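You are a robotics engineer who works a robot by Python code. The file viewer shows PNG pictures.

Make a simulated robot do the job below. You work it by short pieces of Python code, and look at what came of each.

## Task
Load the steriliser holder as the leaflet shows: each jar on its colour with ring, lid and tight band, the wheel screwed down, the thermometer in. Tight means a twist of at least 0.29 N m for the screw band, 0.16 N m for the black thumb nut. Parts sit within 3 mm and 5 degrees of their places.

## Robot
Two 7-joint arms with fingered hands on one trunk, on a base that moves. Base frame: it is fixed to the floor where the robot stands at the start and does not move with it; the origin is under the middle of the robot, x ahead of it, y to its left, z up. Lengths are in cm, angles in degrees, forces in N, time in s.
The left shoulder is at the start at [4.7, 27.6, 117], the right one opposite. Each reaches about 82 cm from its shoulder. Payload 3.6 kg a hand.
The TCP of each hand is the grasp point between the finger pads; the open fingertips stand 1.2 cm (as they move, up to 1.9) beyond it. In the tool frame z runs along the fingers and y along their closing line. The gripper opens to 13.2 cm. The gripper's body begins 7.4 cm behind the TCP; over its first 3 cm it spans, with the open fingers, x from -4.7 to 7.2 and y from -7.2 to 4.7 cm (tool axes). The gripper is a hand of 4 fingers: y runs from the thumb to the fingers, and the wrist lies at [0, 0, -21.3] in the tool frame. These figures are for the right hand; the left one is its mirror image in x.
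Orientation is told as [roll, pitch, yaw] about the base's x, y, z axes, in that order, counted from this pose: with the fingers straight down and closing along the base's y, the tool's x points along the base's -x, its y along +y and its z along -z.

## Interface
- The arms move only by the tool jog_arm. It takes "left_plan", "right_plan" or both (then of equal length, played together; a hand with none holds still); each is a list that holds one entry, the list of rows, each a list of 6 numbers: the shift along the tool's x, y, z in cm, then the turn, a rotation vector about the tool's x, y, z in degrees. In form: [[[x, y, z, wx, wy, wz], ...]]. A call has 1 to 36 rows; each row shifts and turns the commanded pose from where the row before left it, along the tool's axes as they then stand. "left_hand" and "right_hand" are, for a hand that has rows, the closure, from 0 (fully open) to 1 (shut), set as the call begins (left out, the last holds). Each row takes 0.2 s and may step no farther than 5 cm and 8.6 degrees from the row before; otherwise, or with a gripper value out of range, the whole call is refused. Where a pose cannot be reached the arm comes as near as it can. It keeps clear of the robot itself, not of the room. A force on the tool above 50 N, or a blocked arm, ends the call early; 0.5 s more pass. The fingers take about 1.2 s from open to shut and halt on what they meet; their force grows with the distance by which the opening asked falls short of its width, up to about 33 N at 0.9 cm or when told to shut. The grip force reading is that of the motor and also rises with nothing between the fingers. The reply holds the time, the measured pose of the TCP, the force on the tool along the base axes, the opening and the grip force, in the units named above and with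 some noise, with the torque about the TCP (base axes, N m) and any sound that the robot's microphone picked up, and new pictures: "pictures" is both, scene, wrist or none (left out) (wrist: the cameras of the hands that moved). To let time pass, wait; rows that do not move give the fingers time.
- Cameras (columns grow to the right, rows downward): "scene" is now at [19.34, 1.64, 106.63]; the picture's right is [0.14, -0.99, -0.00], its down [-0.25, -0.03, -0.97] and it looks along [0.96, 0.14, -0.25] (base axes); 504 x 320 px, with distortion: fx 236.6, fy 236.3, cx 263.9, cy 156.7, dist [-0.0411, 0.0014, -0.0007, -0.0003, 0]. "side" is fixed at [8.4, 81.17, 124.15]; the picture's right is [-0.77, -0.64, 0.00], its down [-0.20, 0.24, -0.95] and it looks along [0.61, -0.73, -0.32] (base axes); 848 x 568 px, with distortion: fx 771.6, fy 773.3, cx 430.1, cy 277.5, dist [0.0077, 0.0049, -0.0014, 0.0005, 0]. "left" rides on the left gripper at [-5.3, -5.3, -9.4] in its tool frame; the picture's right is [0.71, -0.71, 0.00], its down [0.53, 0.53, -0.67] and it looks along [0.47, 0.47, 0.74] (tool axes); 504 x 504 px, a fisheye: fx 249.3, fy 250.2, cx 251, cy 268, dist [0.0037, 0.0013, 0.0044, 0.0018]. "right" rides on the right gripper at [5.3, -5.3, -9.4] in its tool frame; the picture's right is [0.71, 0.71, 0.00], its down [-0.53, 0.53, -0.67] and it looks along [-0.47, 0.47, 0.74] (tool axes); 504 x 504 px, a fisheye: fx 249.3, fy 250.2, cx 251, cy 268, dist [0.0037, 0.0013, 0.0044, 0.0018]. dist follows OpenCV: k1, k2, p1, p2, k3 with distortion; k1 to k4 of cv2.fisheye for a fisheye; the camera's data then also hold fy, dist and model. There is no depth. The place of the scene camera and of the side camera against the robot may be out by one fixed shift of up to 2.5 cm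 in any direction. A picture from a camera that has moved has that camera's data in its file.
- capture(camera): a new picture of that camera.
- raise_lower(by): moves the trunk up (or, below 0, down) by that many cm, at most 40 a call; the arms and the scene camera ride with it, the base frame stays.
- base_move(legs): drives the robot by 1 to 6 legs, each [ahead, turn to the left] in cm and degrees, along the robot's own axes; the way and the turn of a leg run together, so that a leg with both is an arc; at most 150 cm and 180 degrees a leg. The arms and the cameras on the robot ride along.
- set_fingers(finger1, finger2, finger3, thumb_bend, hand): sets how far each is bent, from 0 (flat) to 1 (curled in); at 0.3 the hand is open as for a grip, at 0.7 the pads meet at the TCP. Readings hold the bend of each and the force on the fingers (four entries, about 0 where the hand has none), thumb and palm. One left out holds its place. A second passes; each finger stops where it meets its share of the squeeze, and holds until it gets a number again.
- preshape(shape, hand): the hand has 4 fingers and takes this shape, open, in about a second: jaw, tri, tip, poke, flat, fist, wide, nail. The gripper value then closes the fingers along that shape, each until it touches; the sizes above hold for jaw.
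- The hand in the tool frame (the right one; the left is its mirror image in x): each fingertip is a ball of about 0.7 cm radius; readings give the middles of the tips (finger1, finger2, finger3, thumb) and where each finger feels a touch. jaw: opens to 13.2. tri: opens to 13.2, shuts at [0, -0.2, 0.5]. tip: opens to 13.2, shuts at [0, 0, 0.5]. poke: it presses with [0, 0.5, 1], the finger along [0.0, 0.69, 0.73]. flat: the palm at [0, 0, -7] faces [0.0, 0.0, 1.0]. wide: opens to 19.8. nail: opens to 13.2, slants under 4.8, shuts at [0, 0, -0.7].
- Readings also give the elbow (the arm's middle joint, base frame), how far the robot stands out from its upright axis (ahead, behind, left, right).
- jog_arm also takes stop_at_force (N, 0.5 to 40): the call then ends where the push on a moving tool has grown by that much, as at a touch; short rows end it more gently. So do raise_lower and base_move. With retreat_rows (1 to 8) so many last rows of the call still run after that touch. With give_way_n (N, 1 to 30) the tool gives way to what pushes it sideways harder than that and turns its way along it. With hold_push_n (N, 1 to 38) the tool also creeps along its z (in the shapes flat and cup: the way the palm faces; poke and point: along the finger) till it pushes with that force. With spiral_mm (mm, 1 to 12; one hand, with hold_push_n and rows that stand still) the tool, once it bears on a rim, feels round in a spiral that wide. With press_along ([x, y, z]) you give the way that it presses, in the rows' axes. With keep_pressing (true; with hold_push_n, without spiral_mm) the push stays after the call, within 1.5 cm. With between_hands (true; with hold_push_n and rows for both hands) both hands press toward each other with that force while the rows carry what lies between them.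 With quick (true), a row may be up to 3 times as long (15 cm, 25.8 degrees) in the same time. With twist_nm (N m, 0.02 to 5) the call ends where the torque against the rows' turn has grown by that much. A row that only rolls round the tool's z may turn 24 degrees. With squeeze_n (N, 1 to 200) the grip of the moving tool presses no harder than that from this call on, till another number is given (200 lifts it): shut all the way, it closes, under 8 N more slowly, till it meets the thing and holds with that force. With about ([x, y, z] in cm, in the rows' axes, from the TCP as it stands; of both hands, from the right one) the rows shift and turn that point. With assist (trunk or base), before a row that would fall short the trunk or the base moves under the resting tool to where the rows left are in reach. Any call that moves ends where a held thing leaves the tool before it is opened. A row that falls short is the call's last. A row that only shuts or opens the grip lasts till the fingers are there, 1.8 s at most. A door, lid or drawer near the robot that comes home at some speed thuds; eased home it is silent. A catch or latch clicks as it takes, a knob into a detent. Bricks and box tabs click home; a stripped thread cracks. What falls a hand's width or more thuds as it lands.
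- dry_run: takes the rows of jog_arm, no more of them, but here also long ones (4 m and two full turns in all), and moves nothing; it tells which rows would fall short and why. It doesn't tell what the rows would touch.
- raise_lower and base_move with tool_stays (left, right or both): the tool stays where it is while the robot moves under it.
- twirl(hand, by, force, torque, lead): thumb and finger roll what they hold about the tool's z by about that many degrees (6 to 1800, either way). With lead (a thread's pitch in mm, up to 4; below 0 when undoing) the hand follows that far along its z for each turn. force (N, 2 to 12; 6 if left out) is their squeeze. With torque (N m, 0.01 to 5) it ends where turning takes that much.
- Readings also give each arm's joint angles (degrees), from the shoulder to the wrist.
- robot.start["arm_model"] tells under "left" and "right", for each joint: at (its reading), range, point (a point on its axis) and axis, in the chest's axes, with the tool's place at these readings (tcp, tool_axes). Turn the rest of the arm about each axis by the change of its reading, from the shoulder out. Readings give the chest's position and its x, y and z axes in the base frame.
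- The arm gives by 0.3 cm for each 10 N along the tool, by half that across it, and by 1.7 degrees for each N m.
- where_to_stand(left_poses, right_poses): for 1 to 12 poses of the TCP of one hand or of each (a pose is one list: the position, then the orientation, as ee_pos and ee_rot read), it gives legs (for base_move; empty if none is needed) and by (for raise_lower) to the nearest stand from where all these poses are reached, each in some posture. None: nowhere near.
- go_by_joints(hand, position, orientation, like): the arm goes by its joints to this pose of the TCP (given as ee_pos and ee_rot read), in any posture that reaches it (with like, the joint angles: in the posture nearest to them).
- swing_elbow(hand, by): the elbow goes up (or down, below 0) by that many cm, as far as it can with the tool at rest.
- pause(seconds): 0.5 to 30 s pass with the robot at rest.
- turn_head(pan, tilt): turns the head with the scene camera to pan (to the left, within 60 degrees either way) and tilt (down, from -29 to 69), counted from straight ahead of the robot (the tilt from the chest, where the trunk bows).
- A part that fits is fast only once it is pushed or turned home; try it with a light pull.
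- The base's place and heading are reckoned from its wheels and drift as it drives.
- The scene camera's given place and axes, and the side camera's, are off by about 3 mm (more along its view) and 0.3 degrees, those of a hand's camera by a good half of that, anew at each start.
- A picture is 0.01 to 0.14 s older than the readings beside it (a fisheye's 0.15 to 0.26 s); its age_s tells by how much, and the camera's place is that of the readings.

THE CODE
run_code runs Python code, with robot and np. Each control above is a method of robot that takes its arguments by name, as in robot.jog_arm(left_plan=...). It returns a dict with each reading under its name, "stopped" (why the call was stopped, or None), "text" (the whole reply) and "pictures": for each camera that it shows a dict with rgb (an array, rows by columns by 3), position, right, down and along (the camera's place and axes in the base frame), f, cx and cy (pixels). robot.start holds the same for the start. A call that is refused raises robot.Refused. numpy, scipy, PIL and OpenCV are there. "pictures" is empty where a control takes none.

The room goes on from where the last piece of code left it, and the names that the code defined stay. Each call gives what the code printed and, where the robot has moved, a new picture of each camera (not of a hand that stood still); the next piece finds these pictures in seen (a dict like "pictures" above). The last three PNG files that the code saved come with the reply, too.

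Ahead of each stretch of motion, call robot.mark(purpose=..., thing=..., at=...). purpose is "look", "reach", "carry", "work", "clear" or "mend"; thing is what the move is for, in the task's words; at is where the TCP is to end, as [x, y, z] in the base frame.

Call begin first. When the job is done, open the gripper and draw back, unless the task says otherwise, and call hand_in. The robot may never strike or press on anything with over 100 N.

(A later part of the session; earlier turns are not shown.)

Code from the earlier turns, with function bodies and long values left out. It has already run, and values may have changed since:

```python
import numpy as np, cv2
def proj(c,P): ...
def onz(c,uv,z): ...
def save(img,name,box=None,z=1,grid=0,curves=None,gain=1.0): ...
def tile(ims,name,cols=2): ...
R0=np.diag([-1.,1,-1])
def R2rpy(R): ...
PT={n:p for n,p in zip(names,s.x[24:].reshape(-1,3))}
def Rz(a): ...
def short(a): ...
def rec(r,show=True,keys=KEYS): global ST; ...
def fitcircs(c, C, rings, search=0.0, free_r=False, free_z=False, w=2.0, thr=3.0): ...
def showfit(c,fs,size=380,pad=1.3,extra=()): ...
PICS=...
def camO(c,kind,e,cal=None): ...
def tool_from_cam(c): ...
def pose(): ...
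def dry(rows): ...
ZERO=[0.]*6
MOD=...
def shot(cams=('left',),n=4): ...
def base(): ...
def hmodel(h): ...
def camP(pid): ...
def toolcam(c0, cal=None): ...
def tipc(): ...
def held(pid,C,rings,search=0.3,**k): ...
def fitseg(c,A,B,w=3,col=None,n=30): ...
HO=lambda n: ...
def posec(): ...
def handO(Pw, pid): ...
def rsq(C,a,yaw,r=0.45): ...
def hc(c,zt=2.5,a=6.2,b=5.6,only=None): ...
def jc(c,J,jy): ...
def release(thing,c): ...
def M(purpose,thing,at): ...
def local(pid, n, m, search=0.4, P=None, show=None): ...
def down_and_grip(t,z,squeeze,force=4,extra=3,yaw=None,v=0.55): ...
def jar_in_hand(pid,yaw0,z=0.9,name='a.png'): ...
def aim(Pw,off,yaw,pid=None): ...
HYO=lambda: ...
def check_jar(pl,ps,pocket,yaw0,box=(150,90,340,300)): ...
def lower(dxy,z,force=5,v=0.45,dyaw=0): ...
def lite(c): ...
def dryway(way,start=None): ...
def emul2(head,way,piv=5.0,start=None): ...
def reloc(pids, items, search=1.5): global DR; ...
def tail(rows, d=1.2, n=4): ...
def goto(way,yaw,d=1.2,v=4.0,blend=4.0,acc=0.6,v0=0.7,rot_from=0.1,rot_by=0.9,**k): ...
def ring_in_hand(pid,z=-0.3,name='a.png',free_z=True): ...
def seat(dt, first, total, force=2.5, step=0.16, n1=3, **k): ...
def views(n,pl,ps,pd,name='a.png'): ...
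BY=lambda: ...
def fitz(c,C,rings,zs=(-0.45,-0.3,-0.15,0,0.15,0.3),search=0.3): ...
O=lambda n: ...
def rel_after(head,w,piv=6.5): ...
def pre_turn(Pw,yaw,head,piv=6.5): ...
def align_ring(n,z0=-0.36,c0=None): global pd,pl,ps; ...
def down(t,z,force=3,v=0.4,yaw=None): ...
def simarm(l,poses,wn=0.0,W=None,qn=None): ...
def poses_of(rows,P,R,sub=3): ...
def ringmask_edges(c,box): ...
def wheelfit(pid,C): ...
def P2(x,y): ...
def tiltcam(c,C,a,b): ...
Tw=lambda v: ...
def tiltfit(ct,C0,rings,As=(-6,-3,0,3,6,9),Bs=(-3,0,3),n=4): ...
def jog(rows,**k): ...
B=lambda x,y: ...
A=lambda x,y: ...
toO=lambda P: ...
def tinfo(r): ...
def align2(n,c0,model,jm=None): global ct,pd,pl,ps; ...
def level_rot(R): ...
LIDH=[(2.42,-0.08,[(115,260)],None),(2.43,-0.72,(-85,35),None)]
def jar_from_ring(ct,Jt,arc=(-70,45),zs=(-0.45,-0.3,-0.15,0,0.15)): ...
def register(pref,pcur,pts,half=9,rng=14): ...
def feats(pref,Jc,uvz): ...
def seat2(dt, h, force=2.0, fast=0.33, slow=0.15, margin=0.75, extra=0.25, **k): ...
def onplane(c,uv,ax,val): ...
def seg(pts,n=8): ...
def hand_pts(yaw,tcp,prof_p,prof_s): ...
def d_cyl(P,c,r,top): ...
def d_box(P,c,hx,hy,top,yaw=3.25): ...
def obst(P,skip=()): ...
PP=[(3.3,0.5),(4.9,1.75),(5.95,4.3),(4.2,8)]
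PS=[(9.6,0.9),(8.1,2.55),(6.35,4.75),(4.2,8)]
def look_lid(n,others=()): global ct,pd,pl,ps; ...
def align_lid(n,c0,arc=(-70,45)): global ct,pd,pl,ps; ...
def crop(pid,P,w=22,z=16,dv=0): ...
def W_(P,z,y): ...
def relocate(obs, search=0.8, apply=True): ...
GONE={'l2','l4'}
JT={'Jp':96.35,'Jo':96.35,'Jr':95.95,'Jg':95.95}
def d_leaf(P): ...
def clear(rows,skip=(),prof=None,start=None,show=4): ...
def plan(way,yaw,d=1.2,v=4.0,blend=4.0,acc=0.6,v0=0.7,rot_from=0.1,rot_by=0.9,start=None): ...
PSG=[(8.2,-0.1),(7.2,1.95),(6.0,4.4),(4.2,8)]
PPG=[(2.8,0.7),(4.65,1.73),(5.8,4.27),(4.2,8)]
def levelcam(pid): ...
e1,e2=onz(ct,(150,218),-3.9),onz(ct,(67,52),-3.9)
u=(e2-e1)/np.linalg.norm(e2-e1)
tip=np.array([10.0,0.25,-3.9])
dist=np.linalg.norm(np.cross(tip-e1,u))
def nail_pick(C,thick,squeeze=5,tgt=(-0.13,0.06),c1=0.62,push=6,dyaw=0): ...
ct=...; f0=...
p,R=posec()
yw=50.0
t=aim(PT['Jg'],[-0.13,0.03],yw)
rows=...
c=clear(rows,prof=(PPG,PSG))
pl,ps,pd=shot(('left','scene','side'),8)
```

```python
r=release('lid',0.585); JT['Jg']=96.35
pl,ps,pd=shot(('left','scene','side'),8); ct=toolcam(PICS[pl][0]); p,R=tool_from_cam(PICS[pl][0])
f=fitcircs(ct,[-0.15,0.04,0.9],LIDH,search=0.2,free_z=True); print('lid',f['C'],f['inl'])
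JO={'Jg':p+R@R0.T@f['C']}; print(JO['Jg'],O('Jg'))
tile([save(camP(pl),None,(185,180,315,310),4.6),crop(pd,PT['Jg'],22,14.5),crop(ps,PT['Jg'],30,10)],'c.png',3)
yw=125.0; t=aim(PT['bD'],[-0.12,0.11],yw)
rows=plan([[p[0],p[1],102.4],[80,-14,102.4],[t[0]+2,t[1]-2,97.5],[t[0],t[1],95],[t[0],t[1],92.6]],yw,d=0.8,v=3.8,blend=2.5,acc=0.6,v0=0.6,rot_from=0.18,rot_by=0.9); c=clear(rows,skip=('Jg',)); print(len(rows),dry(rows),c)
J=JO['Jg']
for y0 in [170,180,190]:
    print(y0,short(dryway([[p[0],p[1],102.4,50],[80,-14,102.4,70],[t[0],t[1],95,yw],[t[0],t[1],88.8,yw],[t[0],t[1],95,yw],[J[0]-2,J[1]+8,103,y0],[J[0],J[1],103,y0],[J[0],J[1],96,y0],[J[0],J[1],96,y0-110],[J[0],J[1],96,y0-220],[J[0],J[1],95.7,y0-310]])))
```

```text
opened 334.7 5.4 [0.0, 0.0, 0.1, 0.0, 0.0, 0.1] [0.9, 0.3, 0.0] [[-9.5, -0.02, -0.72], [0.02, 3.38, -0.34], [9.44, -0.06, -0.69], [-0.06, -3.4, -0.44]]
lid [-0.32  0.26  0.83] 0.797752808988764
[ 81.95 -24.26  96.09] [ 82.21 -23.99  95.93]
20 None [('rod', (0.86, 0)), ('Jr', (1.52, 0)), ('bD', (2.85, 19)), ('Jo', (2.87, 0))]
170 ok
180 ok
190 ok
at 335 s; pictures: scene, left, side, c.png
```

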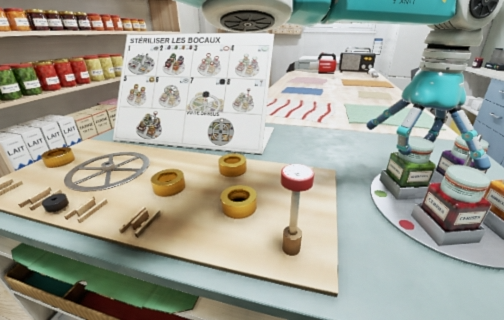

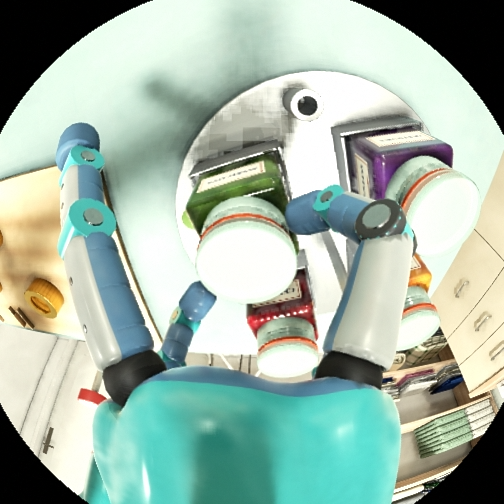

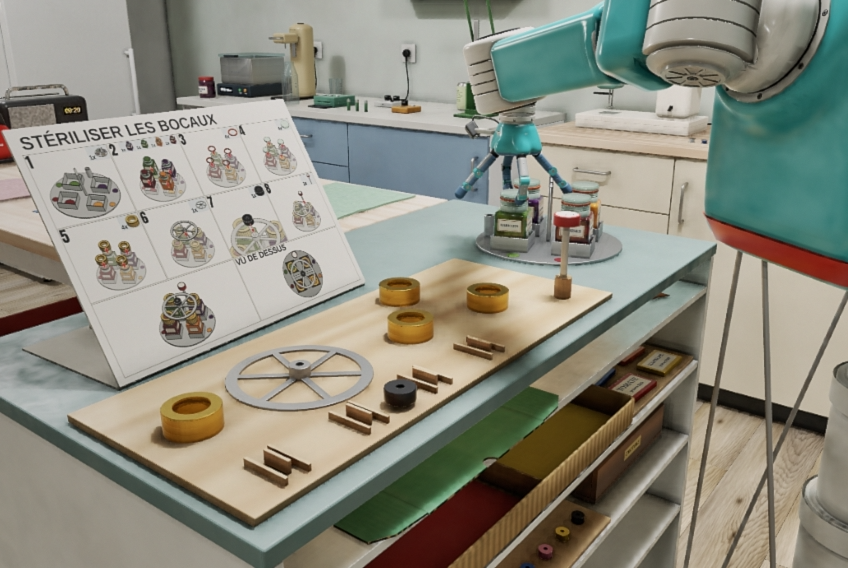

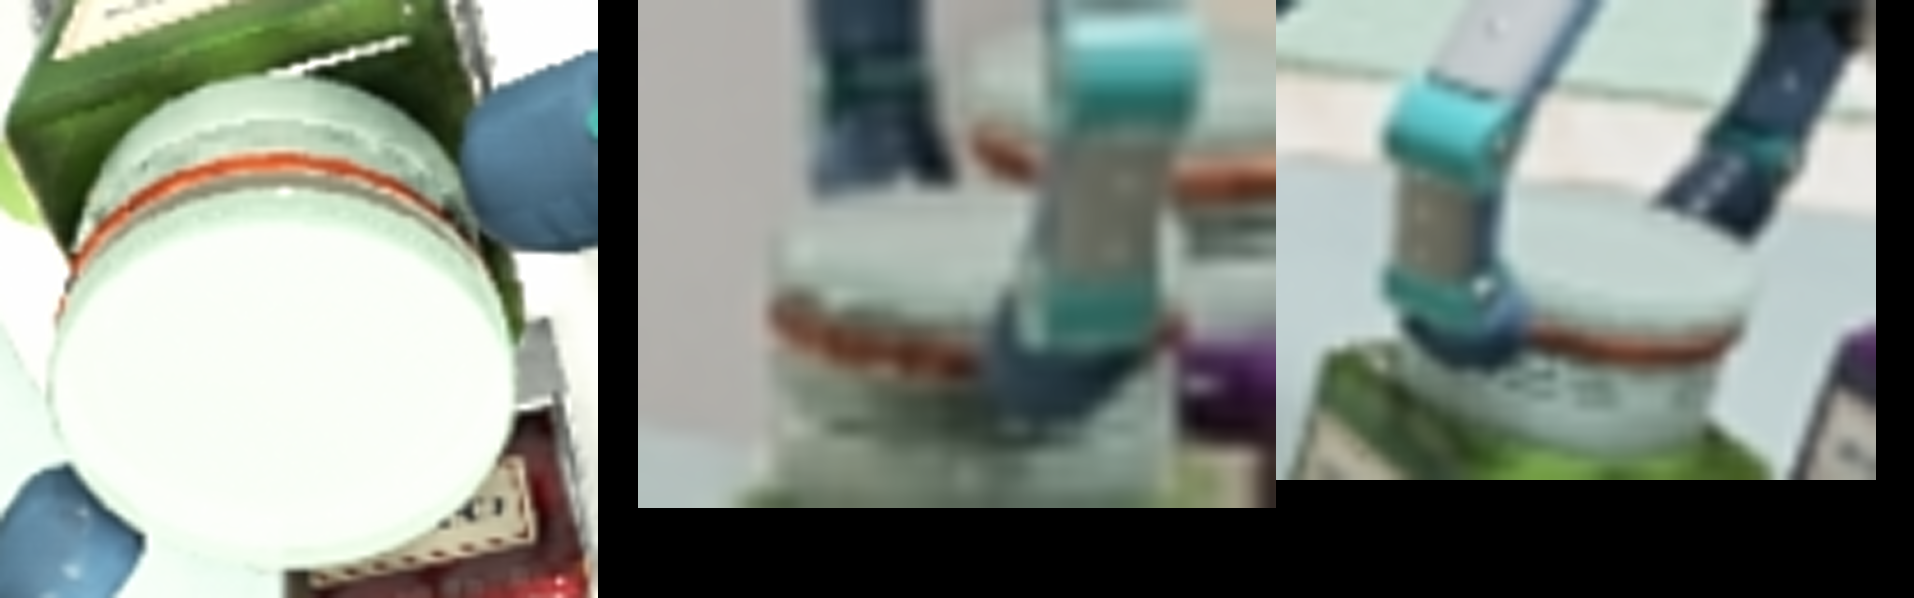

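```python
M('reach','screw band',[t[0],t[1],89.0])
r=jog(rows); r=rec(robot.preshape(shape='jaw',hand='left'))
def look_band(n):
    global pl,ps,pd,ct
    pl,ps,pd=shot(('left','scene','side'),8); ct=toolcam(PICS[pl][0]); p,R=tool_from_cam(PICS[pl][0])
    Tt=lambda n: R0@R.T@(handO(PT[n],pl)-p)
    f=fitcircs(ct,Tt(n),MOD['band'],search=0.7); g=fitz(ct,f['C'],MOD['band']+[(2.85,-2.45,(-70,70),None)]); print('model',Tt(n),'fit',f['C'],'%.2f'%f['inl'],'free z',g['C'],'%.2f'%g['inl'])
    showfit(ct,g,800,1.4).save('b.png'); return f,g
f,g=look_band('bD')
```

```text
clock 339.1; stopped None; ee_pos [67.01, 2.66, 92.53]; ee_rot [0.3, 0.0, 125.2]; contact_force [0.7, 0.2, -0.8]; wrist_torque [0.03, -0.03, -0.01]; opening 5.39; finger_force 0.1; finger forces [0.0, 0.0, 0.1, 0.0, 0.0, 0.1]; fingertips [[-9.5, -0.02, -0.72], [0.02, 3.38, -0.34], [9.65, 0.03, -0.84], [-0.06, -3.4, -0.44]]; joint angles [34.5, 77.9, -46.8, 127.4, -104.5, 83.2, 120.3]; 
  * left joints allow a turn about the tool's z of [290.0, -50.0]
clock 340.0; stopped None; ee_pos [67.01, 2.66, 92.53]; ee_rot [0.3, 0.0, 125.2]; contact_force [0.8, -0.1, -0.1]; wrist_torque [-0.03, 0.01, -0.03]; opening 13.18; finger_force 0.0; finger forces [0.1, 0.0, 0.0, 0.1, 0.1, 0.0]; fingertips [[-7.3, 0.07, 0.44], [-0.01, 7.31, 0.45], [7.43, 0.03, 0.52], [-0.01, -7.18, 0.62]]; joint angles [34.5, 77.9, -46.8, 127.4, -104.5, 83.2, 120.3]; 
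model [-0.33 -0.1  -3.26] fit [-0.53 -0.15 -3.26] 1.00 free z [-0.51 -0.16 -3.22] 0.91
at 340 s; pictures: scene, left, side, b.png
```

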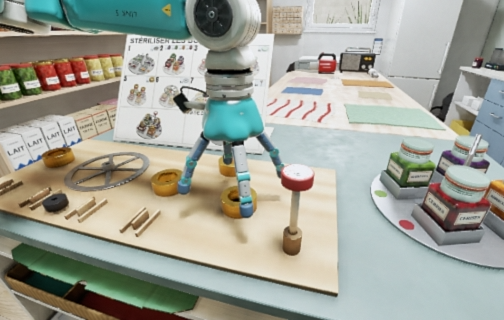

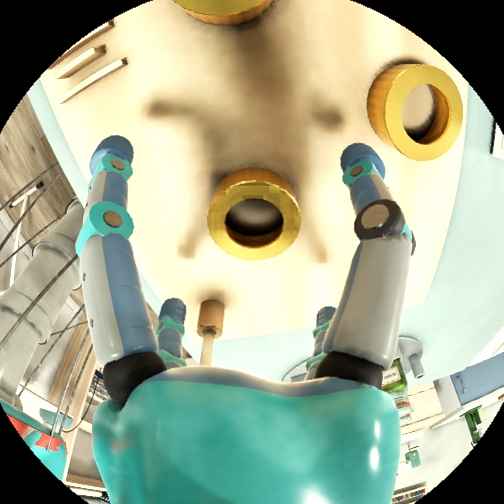

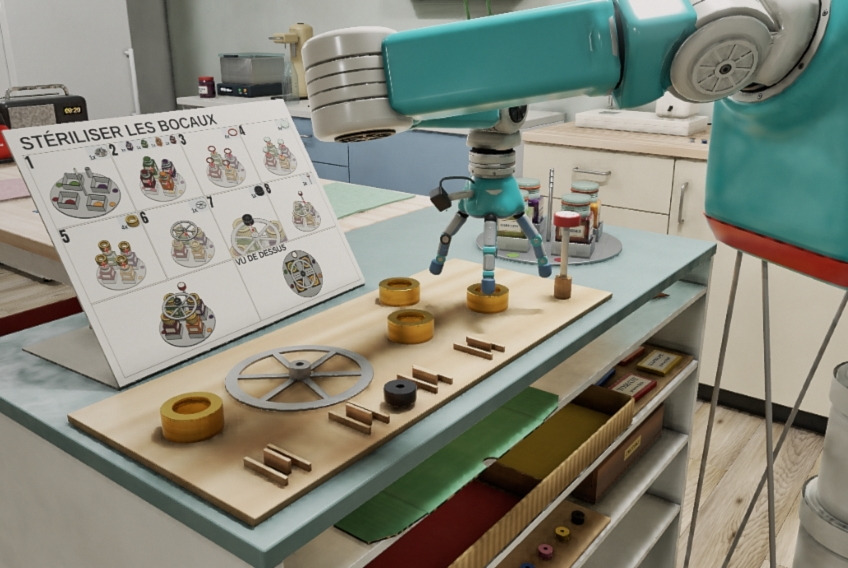

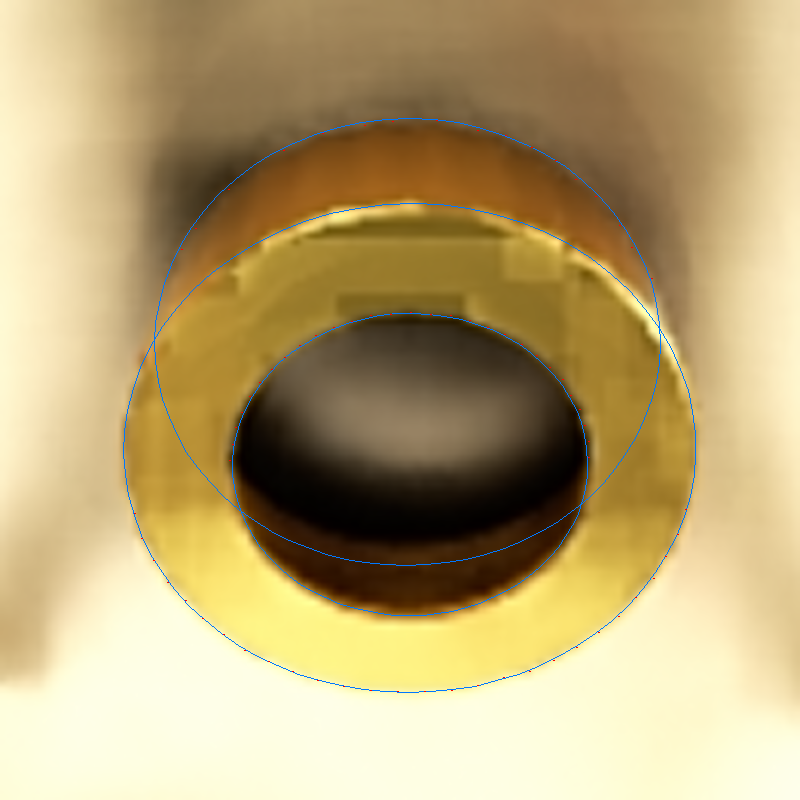

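```python
BANDH=[(1.76,0,(-85,85),None),(2.85,-0.03,[(155,205),(60,115),(245,300)],None),(1.76,-0.02,(110,250),None),(2.85,-2.45,(-30,30),None)]
def grip_round(C,top=0.45,squeeze=15,c0=0.46,tgt=(-0.12,0.11),n=7,still=4):
    p,R=posec(); h=top-C[2]; dx,dy=C[0]-tgt[0],C[1]-tgt[1]; w=level_rot(R); k=3
    prof=np.sin(np.pi*(np.arange(n)+0.8)/(n+0.6))**0.8; prof/=prof.sum()
    rows=[[float(x) for x in [-dx/k*(i<k),dy/k*(i<k),h*prof[i],w[0]/k*(i<k),w[1]/k*(i<k),0]] for i in range(n)]
    kw={'left_hand':c0} if c0 else {}
    r=jog(rows,show=False,squeeze_n=200,**kw); print(posec()[0],r['left_opening'],r['left_finger forces'],r['left_contact_force'])
    if max(r['left_finger forces'])>0.6: print('CHECK'); return r
    r=jog([ZERO]*still,left_hand=1.0,squeeze_n=squeeze); tinfo(r); return r
r=grip_round([-0.52,-0.155,-3.24])
pa,pd=shot(('left','side'),8); ct=toolcam(PICS[pa][0]); f0=fitcircs(ct,[-0.12,0.11,0.45],BANDH,search=0.3,free_z=True); print(f0['C'],f0['inl'],tipc())
save(camP(pa),'c.png',(60,150,440,390),3.6,grid=20); tile([showfit(ct,f0,600,1.3),crop(pd,PT['bD']+[0,0,3],60,8)],'b.png',2)
```

```text
[67.58  2.72 88.8 ] 7.13 [0.0, 0.0, 0.0, 0.1, 0.1, 0.0] [-0.3, 0.0, 0.4]
clock 343.4; stopped None; ee_pos [67.54, 2.49, 88.89]; ee_rot [-0.2, 0.1, 125.3]; contact_force [0.3, 0.6, -0.2]; wrist_torque [0.0, 0.0, 0.02]; opening 5.14; finger_force 15.0; finger forces [12.1, 13.1, 12.9, 0.0, 14.3, 0.1]; fingertips [[-3.2, 0.02, 0.49], [0.02, 3.26, 0.41], [3.19, -0.02, 0.51], [-0.04, -3.1, 0.42]]; joint angles [32.3, 74.2, -49.7, 123.6, -110.2, 81.0, 119.3]; 
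  * left_mean force [0.08, -0.02, 0.18]
  * left_touch [[-2.8, -0.1, 0.5], [-0.09, 2.92, 0.44], [2.8, 0.1, 0.47], [0.04, -2.73, 0.49]]
  * right_mean force [0.06, 0.04, -0.08]
  * left joints allow a turn about the tool's z of [290.0, -70.0]
contacts (inward, below): [(0.4, 0.01), (0.34, 0.03), (0.39, -0.04), (0.37, 0.07)]
[-0.15  0.24  0.43] 0.7318435754189944 [0.01 0.08]
at 343 s; pictures: scene, left, side, c.png, b.png
```

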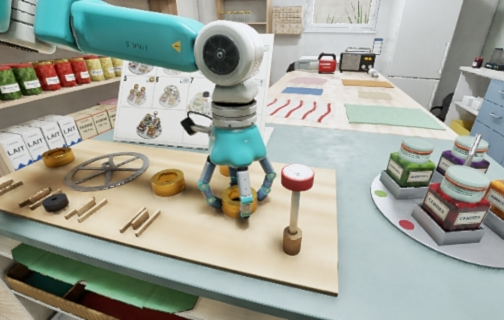

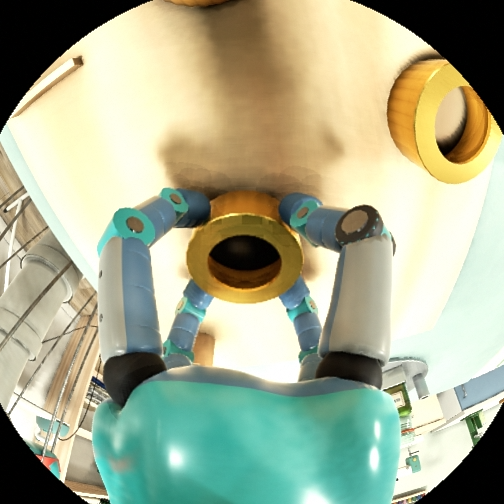

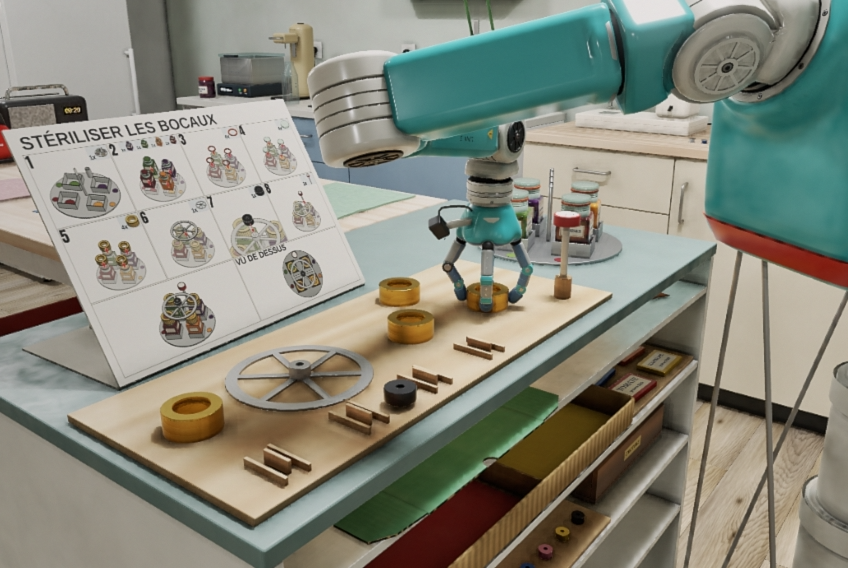

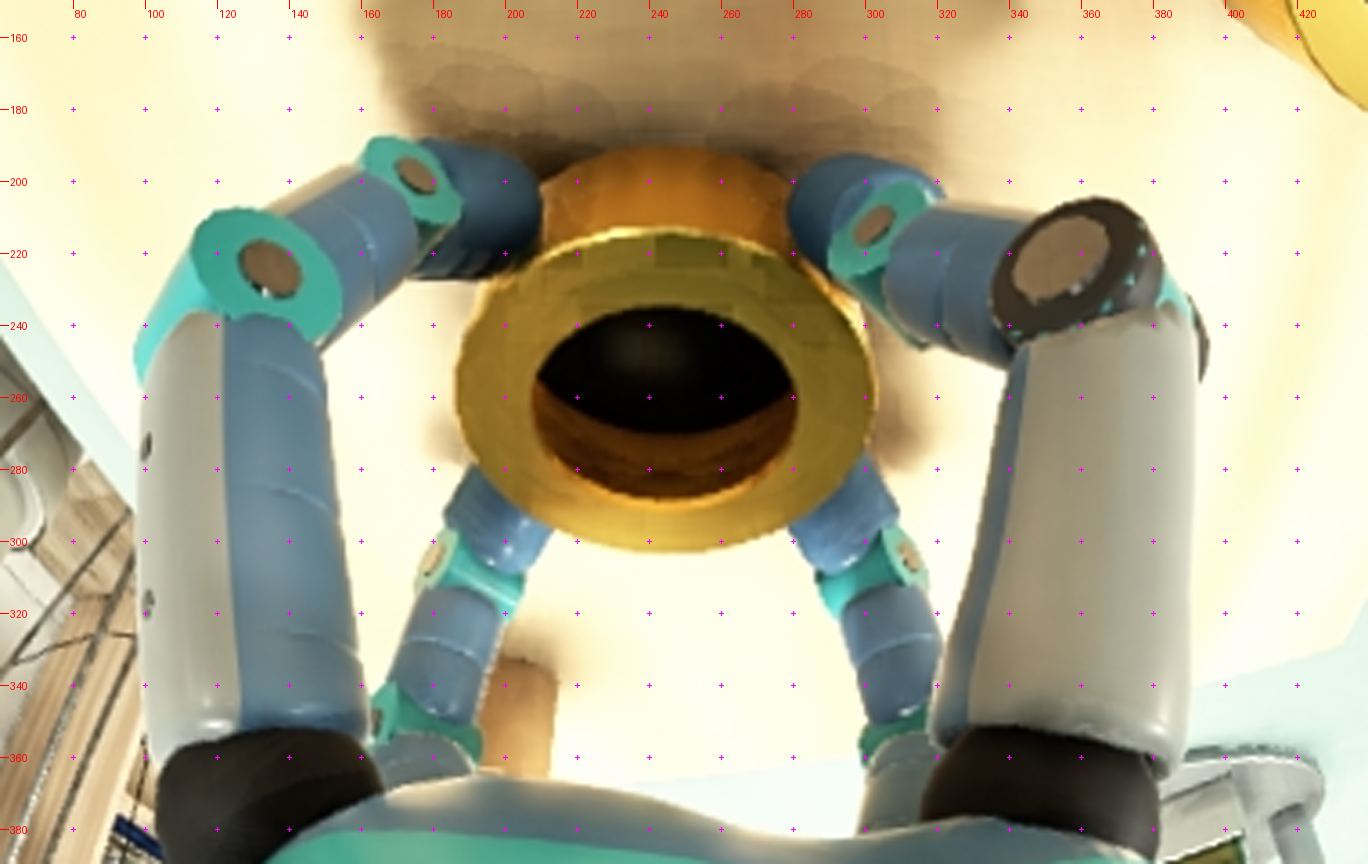

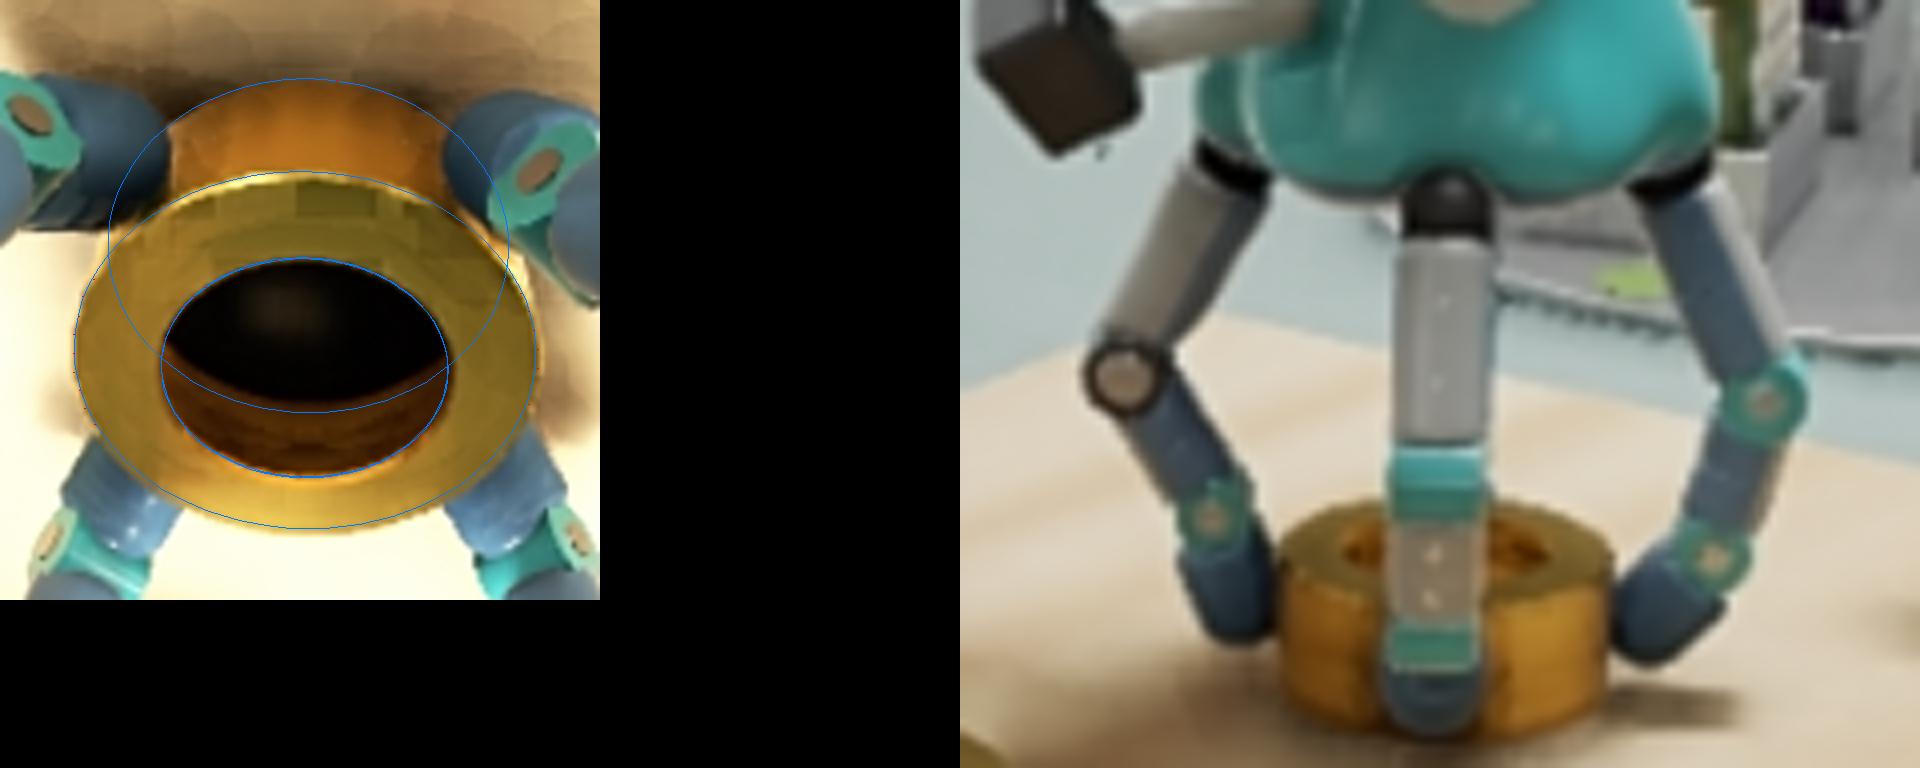

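```python
import inspect
print(posec(), base(), JO, GONE, JT)
print({k:np.round(v,2).tolist() for k,v in PT.items()})
print(BANDH, LIDH)
print(f0.keys() if isinstance(f0,dict) else f0)
```

```text
(array([67.58,  2.5 , 88.75]), array([[ 0.58, -0.82,  0.  ],
       [-0.82, -0.58, -0.  ],
       [ 0.  , -0.  , -1.  ]])) [ 20.73 -11.13 -29.8 ] {'Jg': array([ 81.95, -24.26,  96.09])} {'l4', 'l3', 'l1', 'l2'} {'Jp': 96.35, 'Jo': 96.35, 'Jr': 96.35, 'Jg': 96.35}
{'cFL': [53.51, 51.83, 86.85], 'cBL': [81.2, 53.24, 86.85], 'cFR': [56.88, -14.07, 86.85], 'hub': [70.03, 32.86, 88.5], 'nut': [57.55, 30.34, 88.87], 'r1': [57.61, 46.16, 88.0], 'r2': [58.23, 35.59, 87.99], 'r3': [58.7, 25.09, 88.0], 'r4': [59.26, 14.6, 87.99], 'bA': [69.25, 46.78, 89.36], 'bB': [68.47, 16.34, 89.34], 'bC': [78.03, 7.89, 89.36], 'l1': [77.81, 47.76, 87.6], 'l2': [69.34, 9.19, 87.6], 'l3': [59.38, 7.51, 87.6], 'rod': [78.7, -31.93, 99.65], 'therm': [61.39, -7.9, 98.87], 'tube': [88.74, -28.0, 90.63], 'jo': [60.33, 0.04, 96.07], 'jr': [70.5, -5.37, 96.07], 'jg': [78.05, -0.46, 96.06], 'jp': [77.55, 17.41, 96.05], 'bD': [67.27, 1.96, 89.35], 'cBR': [84.53, -12.55, 86.86], 'dg': [78.63, -20.81, 86.75], 'do': [78.76, -43.05, 86.75], 'dp': [86.19, -40.15, 86.77], 'dr': [71.19, -23.73, 86.74], 'l4': [79.15, -8.08, 87.6], 'pg': [81.64, -25.21, 86.75], 'pr': [71.97, -28.99, 86.75], 'jo2': [59.94, -2.89, 96.06], 'po': [75.76, -38.65, 86.75], 'pp': [85.42, -34.87, 86.75], 'Jo': [75.86, -38.69, 95.93], 'Jg': [81.68, -25.1, 95.93], 'Jr': [72.08, -28.99, 95.93], 'Jp': [85.48, -34.93, 95.93]}
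[(1.76, 0, (-85, 85), None), (2.85, -0.03, [(155, 205), (60, 115), (245, 300)], None), (1.76, -0.02, (110, 250), None), (2.85, -2.45, (-30, 30), None)] [(2.42, -0.08, [(115, 260)], None), (2.43, -0.72, (-85, 35), None)]
dict_keys(['C', 'r', 'inl', 'rms', 'uv', 'pts', 'curves'])
at 343 s; pictures: none, as the robot has not moved
```

```python
pl,ps,pd=shot(('left','scene','side'),6)
tile([save(camP(pl),None,None,1.2),save(camP(ps),None,None,1.8)],'a.png',2)
save(camP(pd),'b.png',None,1.8)
print(O('Jg'),O('rod'),O('Jr'),JO)
JP=[(3.3,-0.5),(4.3,1.2),(5.5,3.7),(4.2,8)]
print(PP,PS)
Jg=np.array([82.0,-24.25,0])
for yw in [150,170,190,200]:
    rows=plan([[67.6,2.5,96],[69,0,103.0],[Jg[0],Jg[1],103],[Jg[0],Jg[1],99.3]],yw,d=0.6,blend=5)
    print(yw,len(rows),short(dry(rows)),clear(rows,skip=('bD',),prof=(JP,JP),show=6))
```

```text
[ 82.21 -23.99  95.93] [ 79.4  -30.89  99.65] [ 72.72 -28.1   95.93] {'Jg': array([ 81.95, -24.26,  96.09])}
[(3.3, 0.5), (4.9, 1.75), (5.95, 4.3), (4.2, 8)] [(9.6, 0.9), (8.1, 2.55), (6.35, 4.75), (4.2, 8)]
150 20 ok [('Jg', (1.62, 19)), ('rod', (1.86, 19)), ('therm', (3.72, 3)), ('bC', (3.93, 0)), ('Jr', (4.9, 19)), ('Jp', (5.14, 19))]
170 20 ok [('Jg', (1.63, 19)), ('rod', (1.94, 19)), ('therm', (3.59, 3)), ('bC', (3.93, 0)), ('Jr', (4.71, 19)), ('Jp', (5.07, 19))]
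190 20 ok [('Jg', (1.64, 19)), ('rod', (3.01, 19)), ('therm', (3.47, 3)), ('bC', (3.93, 0)), ('Jr', (4.16, 19)), ('Jp', (4.49, 19))]
200 20 ok [('Jg', (1.63, 19)), ('therm', (3.42, 3)), ('rod', (3.7, 19)), ('bC', (3.93, 0)), ('Jr', (4.07, 19)), ('Jp', (4.36, 19))]
at 343 s; pictures: scene, side, a.png, b.png
```

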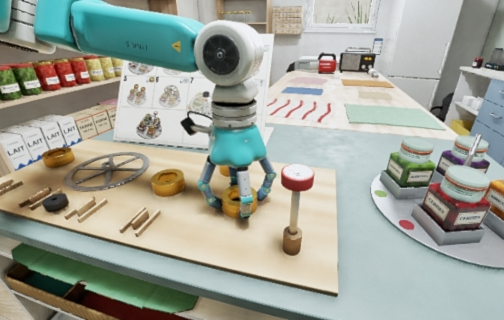

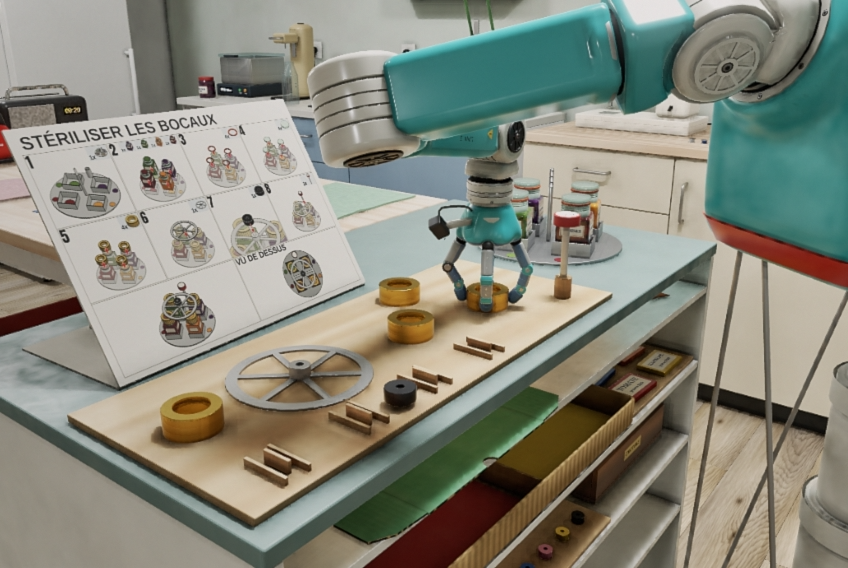

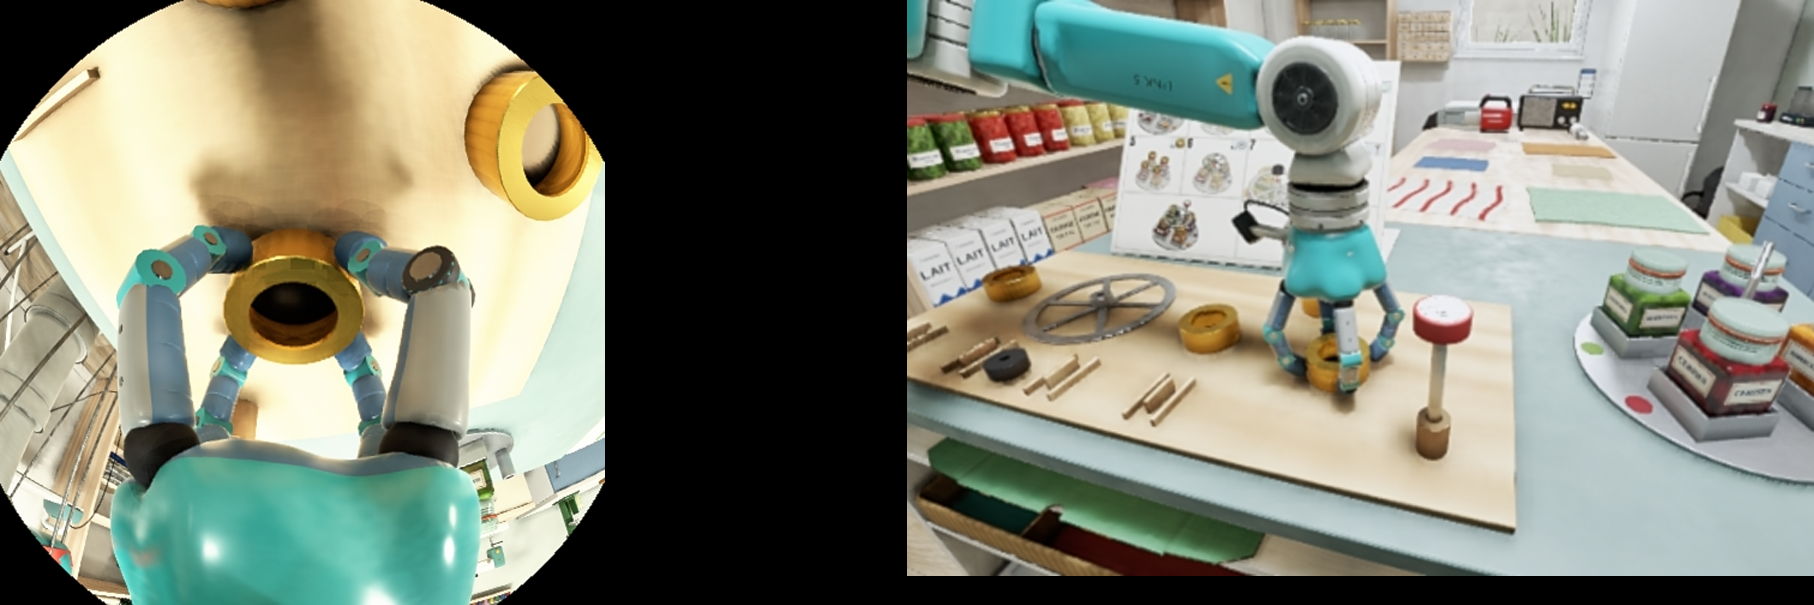

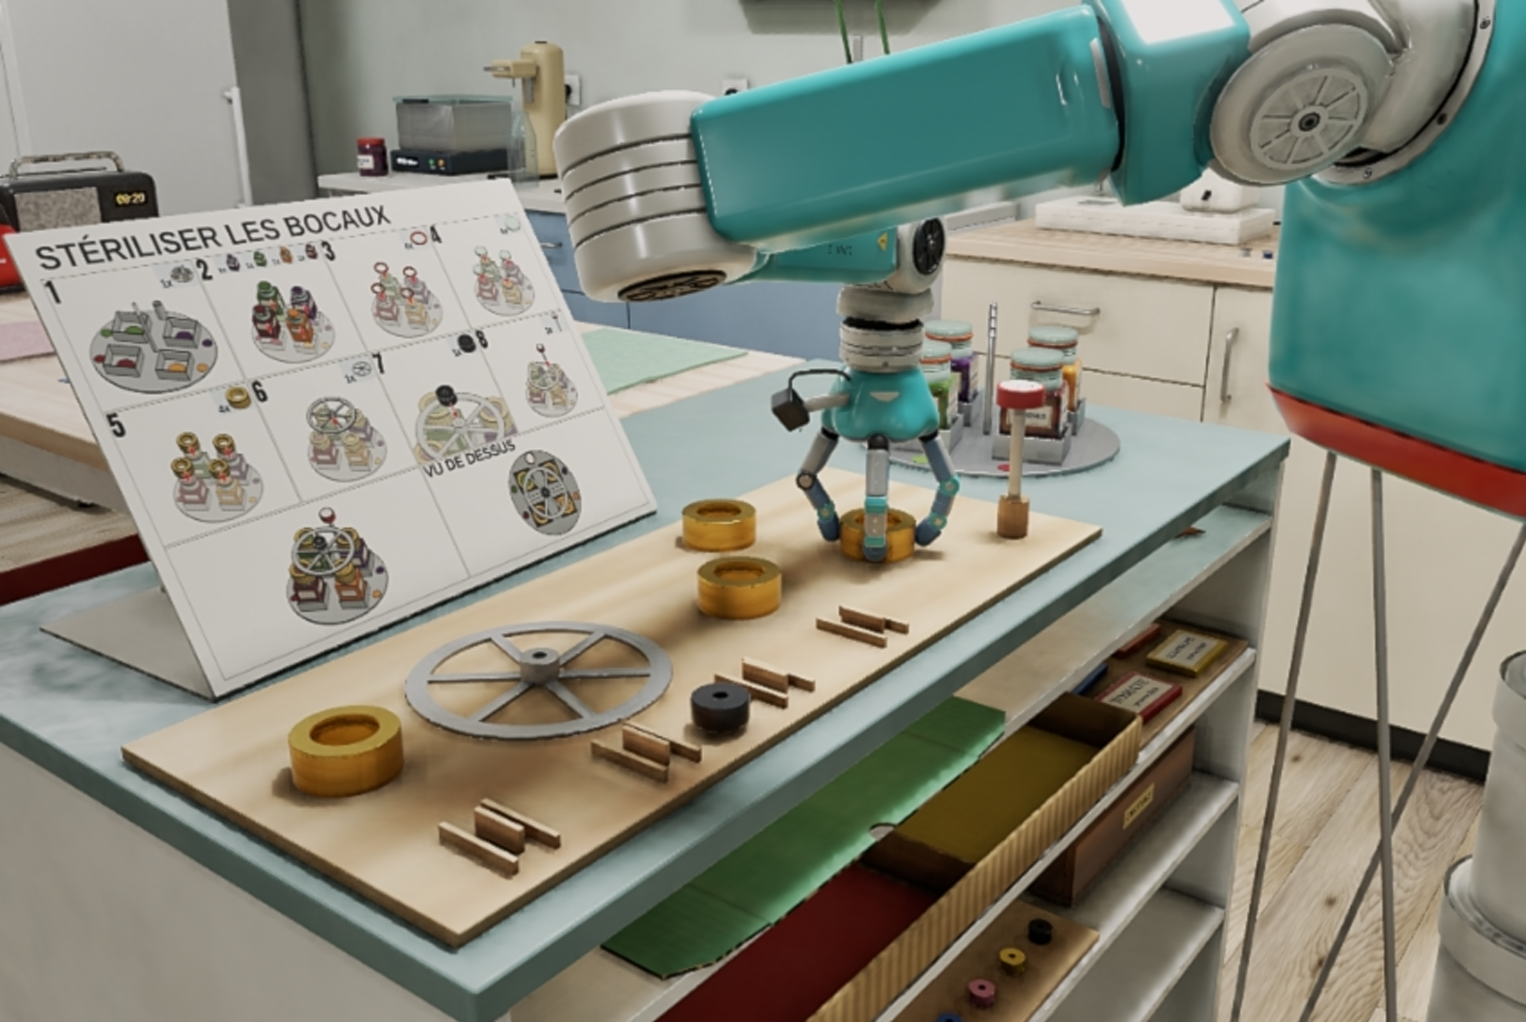

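```python
yw=178
T=np.array([82.05,-24.2,0])-Rz(yw)@np.r_[f0['C'][:2],0]
print(T)
rows=plan([[67.6,2.5,96],[69,0,103.0],[T[0],T[1],103.2],[T[0],T[1],100.0]],yw,d=0.6,blend=5)
print(len(rows),short(dry(rows)),clear(rows,skip=('bD',),prof=(JP,JP),show=4))
M('carry','screw band',[T[0],T[1],96.6])
r=jog(rows); GONE.add('bD'); tinfo(r); print(posec()[0],R2rpy(posec()[1]))
pl,ps,pd=shot(('left','scene','side'),8); views('Jg',pl,ps,pd)
```

```text
[ 81.9  -23.96   0.  ]
20 ok [('Jg', (2.31, 19)), ('rod', (2.68, 19)), ('therm', (3.53, 3)), ('bC', (3.93, 0))]
clock 347.9; stopped None; ee_pos [81.86, -23.93, 100.1]; ee_rot [0.2, 0.0, 177.8]; contact_force [-0.3, 1.0, 0.5]; wrist_torque [-0.02, 0.01, 0.0]; opening 5.13; finger_force 15.4; finger forces [12.5, 12.9, 12.8, 0.0, 13.8, 0.0]; fingertips [[-3.2, 0.02, 0.49], [0.02, 3.26, 0.41], [3.19, -0.02, 0.51], [-0.04, -3.1, 0.42]]; joint angles [76.6, 31.0, -57.5, 55.9, -104.2, 94.8, 154.6]; 
  * left_touch [[-2.83, -0.11, 0.49], [-0.16, 2.86, 0.53], [2.81, 0.2, 0.49], [0.14, -2.67, 0.43]]
  * left joints allow a turn about the tool's z of [320.0, -20.0]
contacts (inward, below): [(0.37, 0.0), (0.4, 0.12), (0.38, -0.02), (0.43, 0.01)]
[ 81.8  -23.94 100.17] [  0.21   0.13 177.81]
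at 348 s; pictures: scene, left, side, a.png
```

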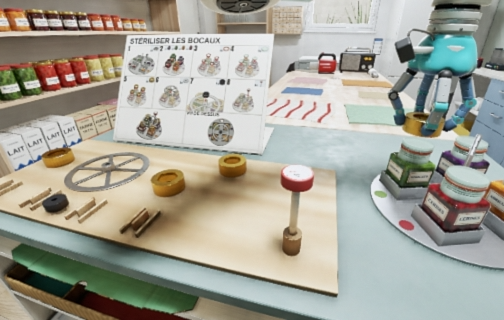

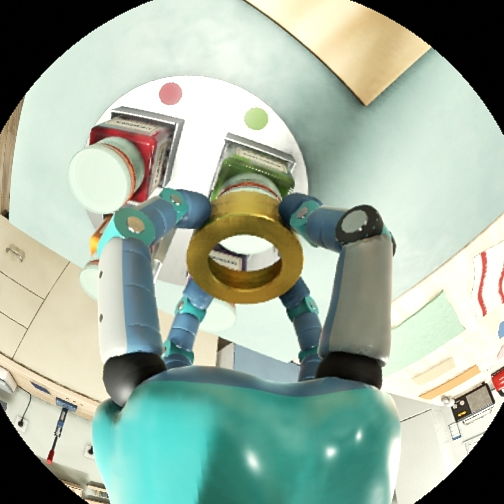

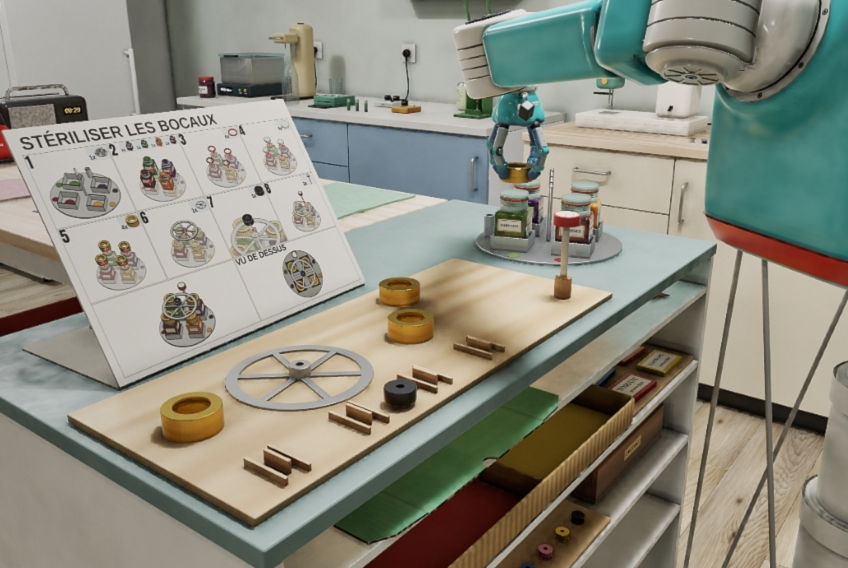

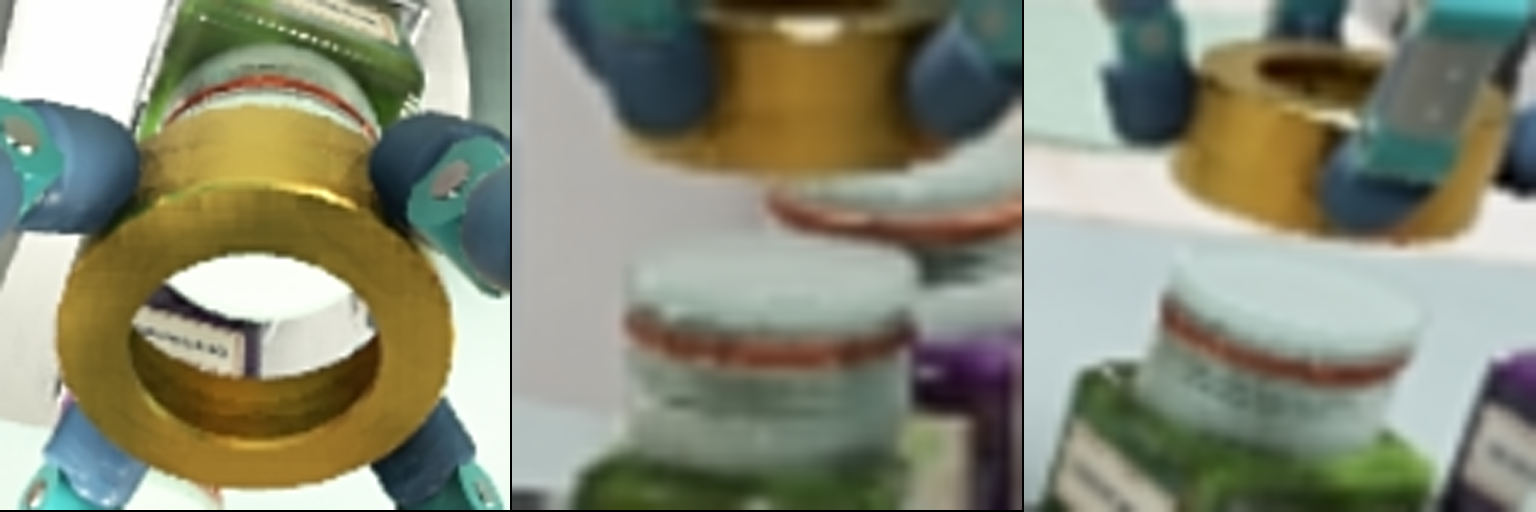

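```python
def band_lid(pl,j,Cb0=(-0.15,0.24,0.43),name='b.png'):
    ct=toolcam(PICS[pl][0]); p,R=tool_from_cam(PICS[pl][0])
    fb=fitz(ct,np.array(Cb0),BANDH,zs=(-0.15,0,0.15),search=0.2)
    L0=np.r_[fb['C'][:2],96.33-p[2]]
    m=[(2.45,-0.08,[(152,208)],None),(2.43,-0.70,[(-55,55)],None),(2.45,-1.0,[(-55,55)],None)]
    print('band',fb['C'],'%.2f %.2f'%(fb['inl'],fb['rms']),' lid z0',L0[2])
    out=[]
    for dz in (-0.4,-0.2,0,0.2):
        g=fitcircs(ct,L0+[0,0,dz],m,search=0.4,free_z=True); out.append(g); print('  lid',g['C'],'%.2f %.2f'%(g['inl'],g['rms']))
    g=max(out,key=lambda g:g['inl']-0.3*g['rms'])
    showfit(ct,[fb,g],900,1.25).save(name); return ct,fb,g
ct,fb,g=band_lid(pl,'Jg')
```

```text
band [-0.1   0.14  0.56] 0.71 0.30  lid z0 -3.841984526420518
  lid [-0.79  0.59 -6.5 ] 0.49 0.24
  lid [-0.51  0.39 -3.8 ] 0.87 0.36
  lid [-0.51  0.38 -3.8 ] 0.85 0.34
  lid [-0.51  0.38 -3.8 ] 0.83 0.33
at 348 s; pictures: b.png
```

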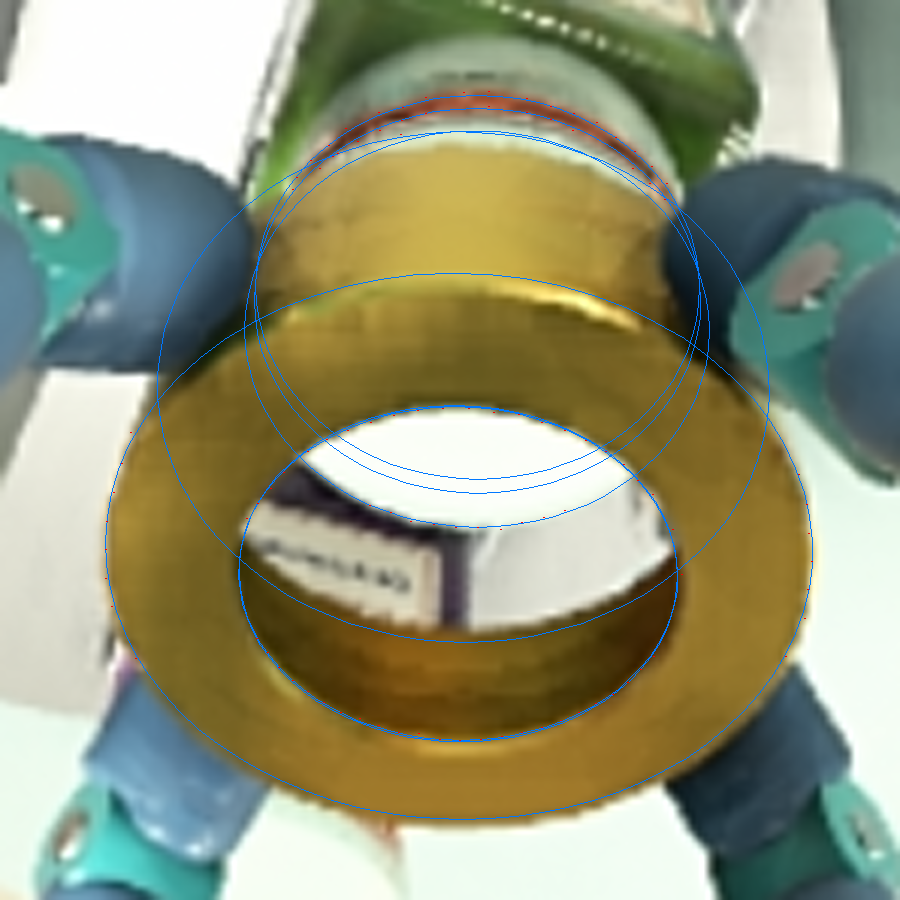

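```python
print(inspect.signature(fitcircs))
def over(pid,items,P,w,z):
    c=camO(*PICS[pid]); cur=[]
    t=np.radians(np.arange(0,361,6))
    for C,r_ in items: cur.append(np.array([proj(c,np.array(C)+[r_*np.cos(a),r_*np.sin(a),0]) for a in t]))
    u=proj(c,P); return save(c,None,(int(u[0]-w),int(u[1]-w),int(u[0]+w),int(u[1]+w)),z,curves=cur)
p,R=posec(); y=R2rpy(R)[2]
Cb=p+Rz(y)@np.array([-0.15,0.24,0.43]); Cl=p+Rz(y)@np.array([-0.51,0.38,-3.8]); print(Cb,Cl)
it=[(Cb,2.85),(Cb-[0,0,2.48],2.85),(Cl-[0,0,0.08],2.45),(Cl-[0,0,1.0],2.45)]
tile([over(ps,it,(Cb+Cl)/2-[0,0,1],30,15),over(pd,it,(Cb+Cl)/2-[0,0,1],30,15)],'a.png',2)
```

```text
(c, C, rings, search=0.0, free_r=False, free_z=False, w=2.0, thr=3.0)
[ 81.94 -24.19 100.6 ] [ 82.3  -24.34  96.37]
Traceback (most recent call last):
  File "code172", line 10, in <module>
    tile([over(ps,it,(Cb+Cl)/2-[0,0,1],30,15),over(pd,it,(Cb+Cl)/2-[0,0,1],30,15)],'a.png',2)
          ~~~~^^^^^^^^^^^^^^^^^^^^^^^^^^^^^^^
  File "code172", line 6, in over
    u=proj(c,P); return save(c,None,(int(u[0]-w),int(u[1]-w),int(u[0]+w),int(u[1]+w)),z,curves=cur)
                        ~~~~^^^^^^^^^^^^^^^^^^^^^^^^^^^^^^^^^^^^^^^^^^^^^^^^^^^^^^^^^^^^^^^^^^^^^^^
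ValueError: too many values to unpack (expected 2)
at 348 s; pictures: none, as the robot has not moved
```

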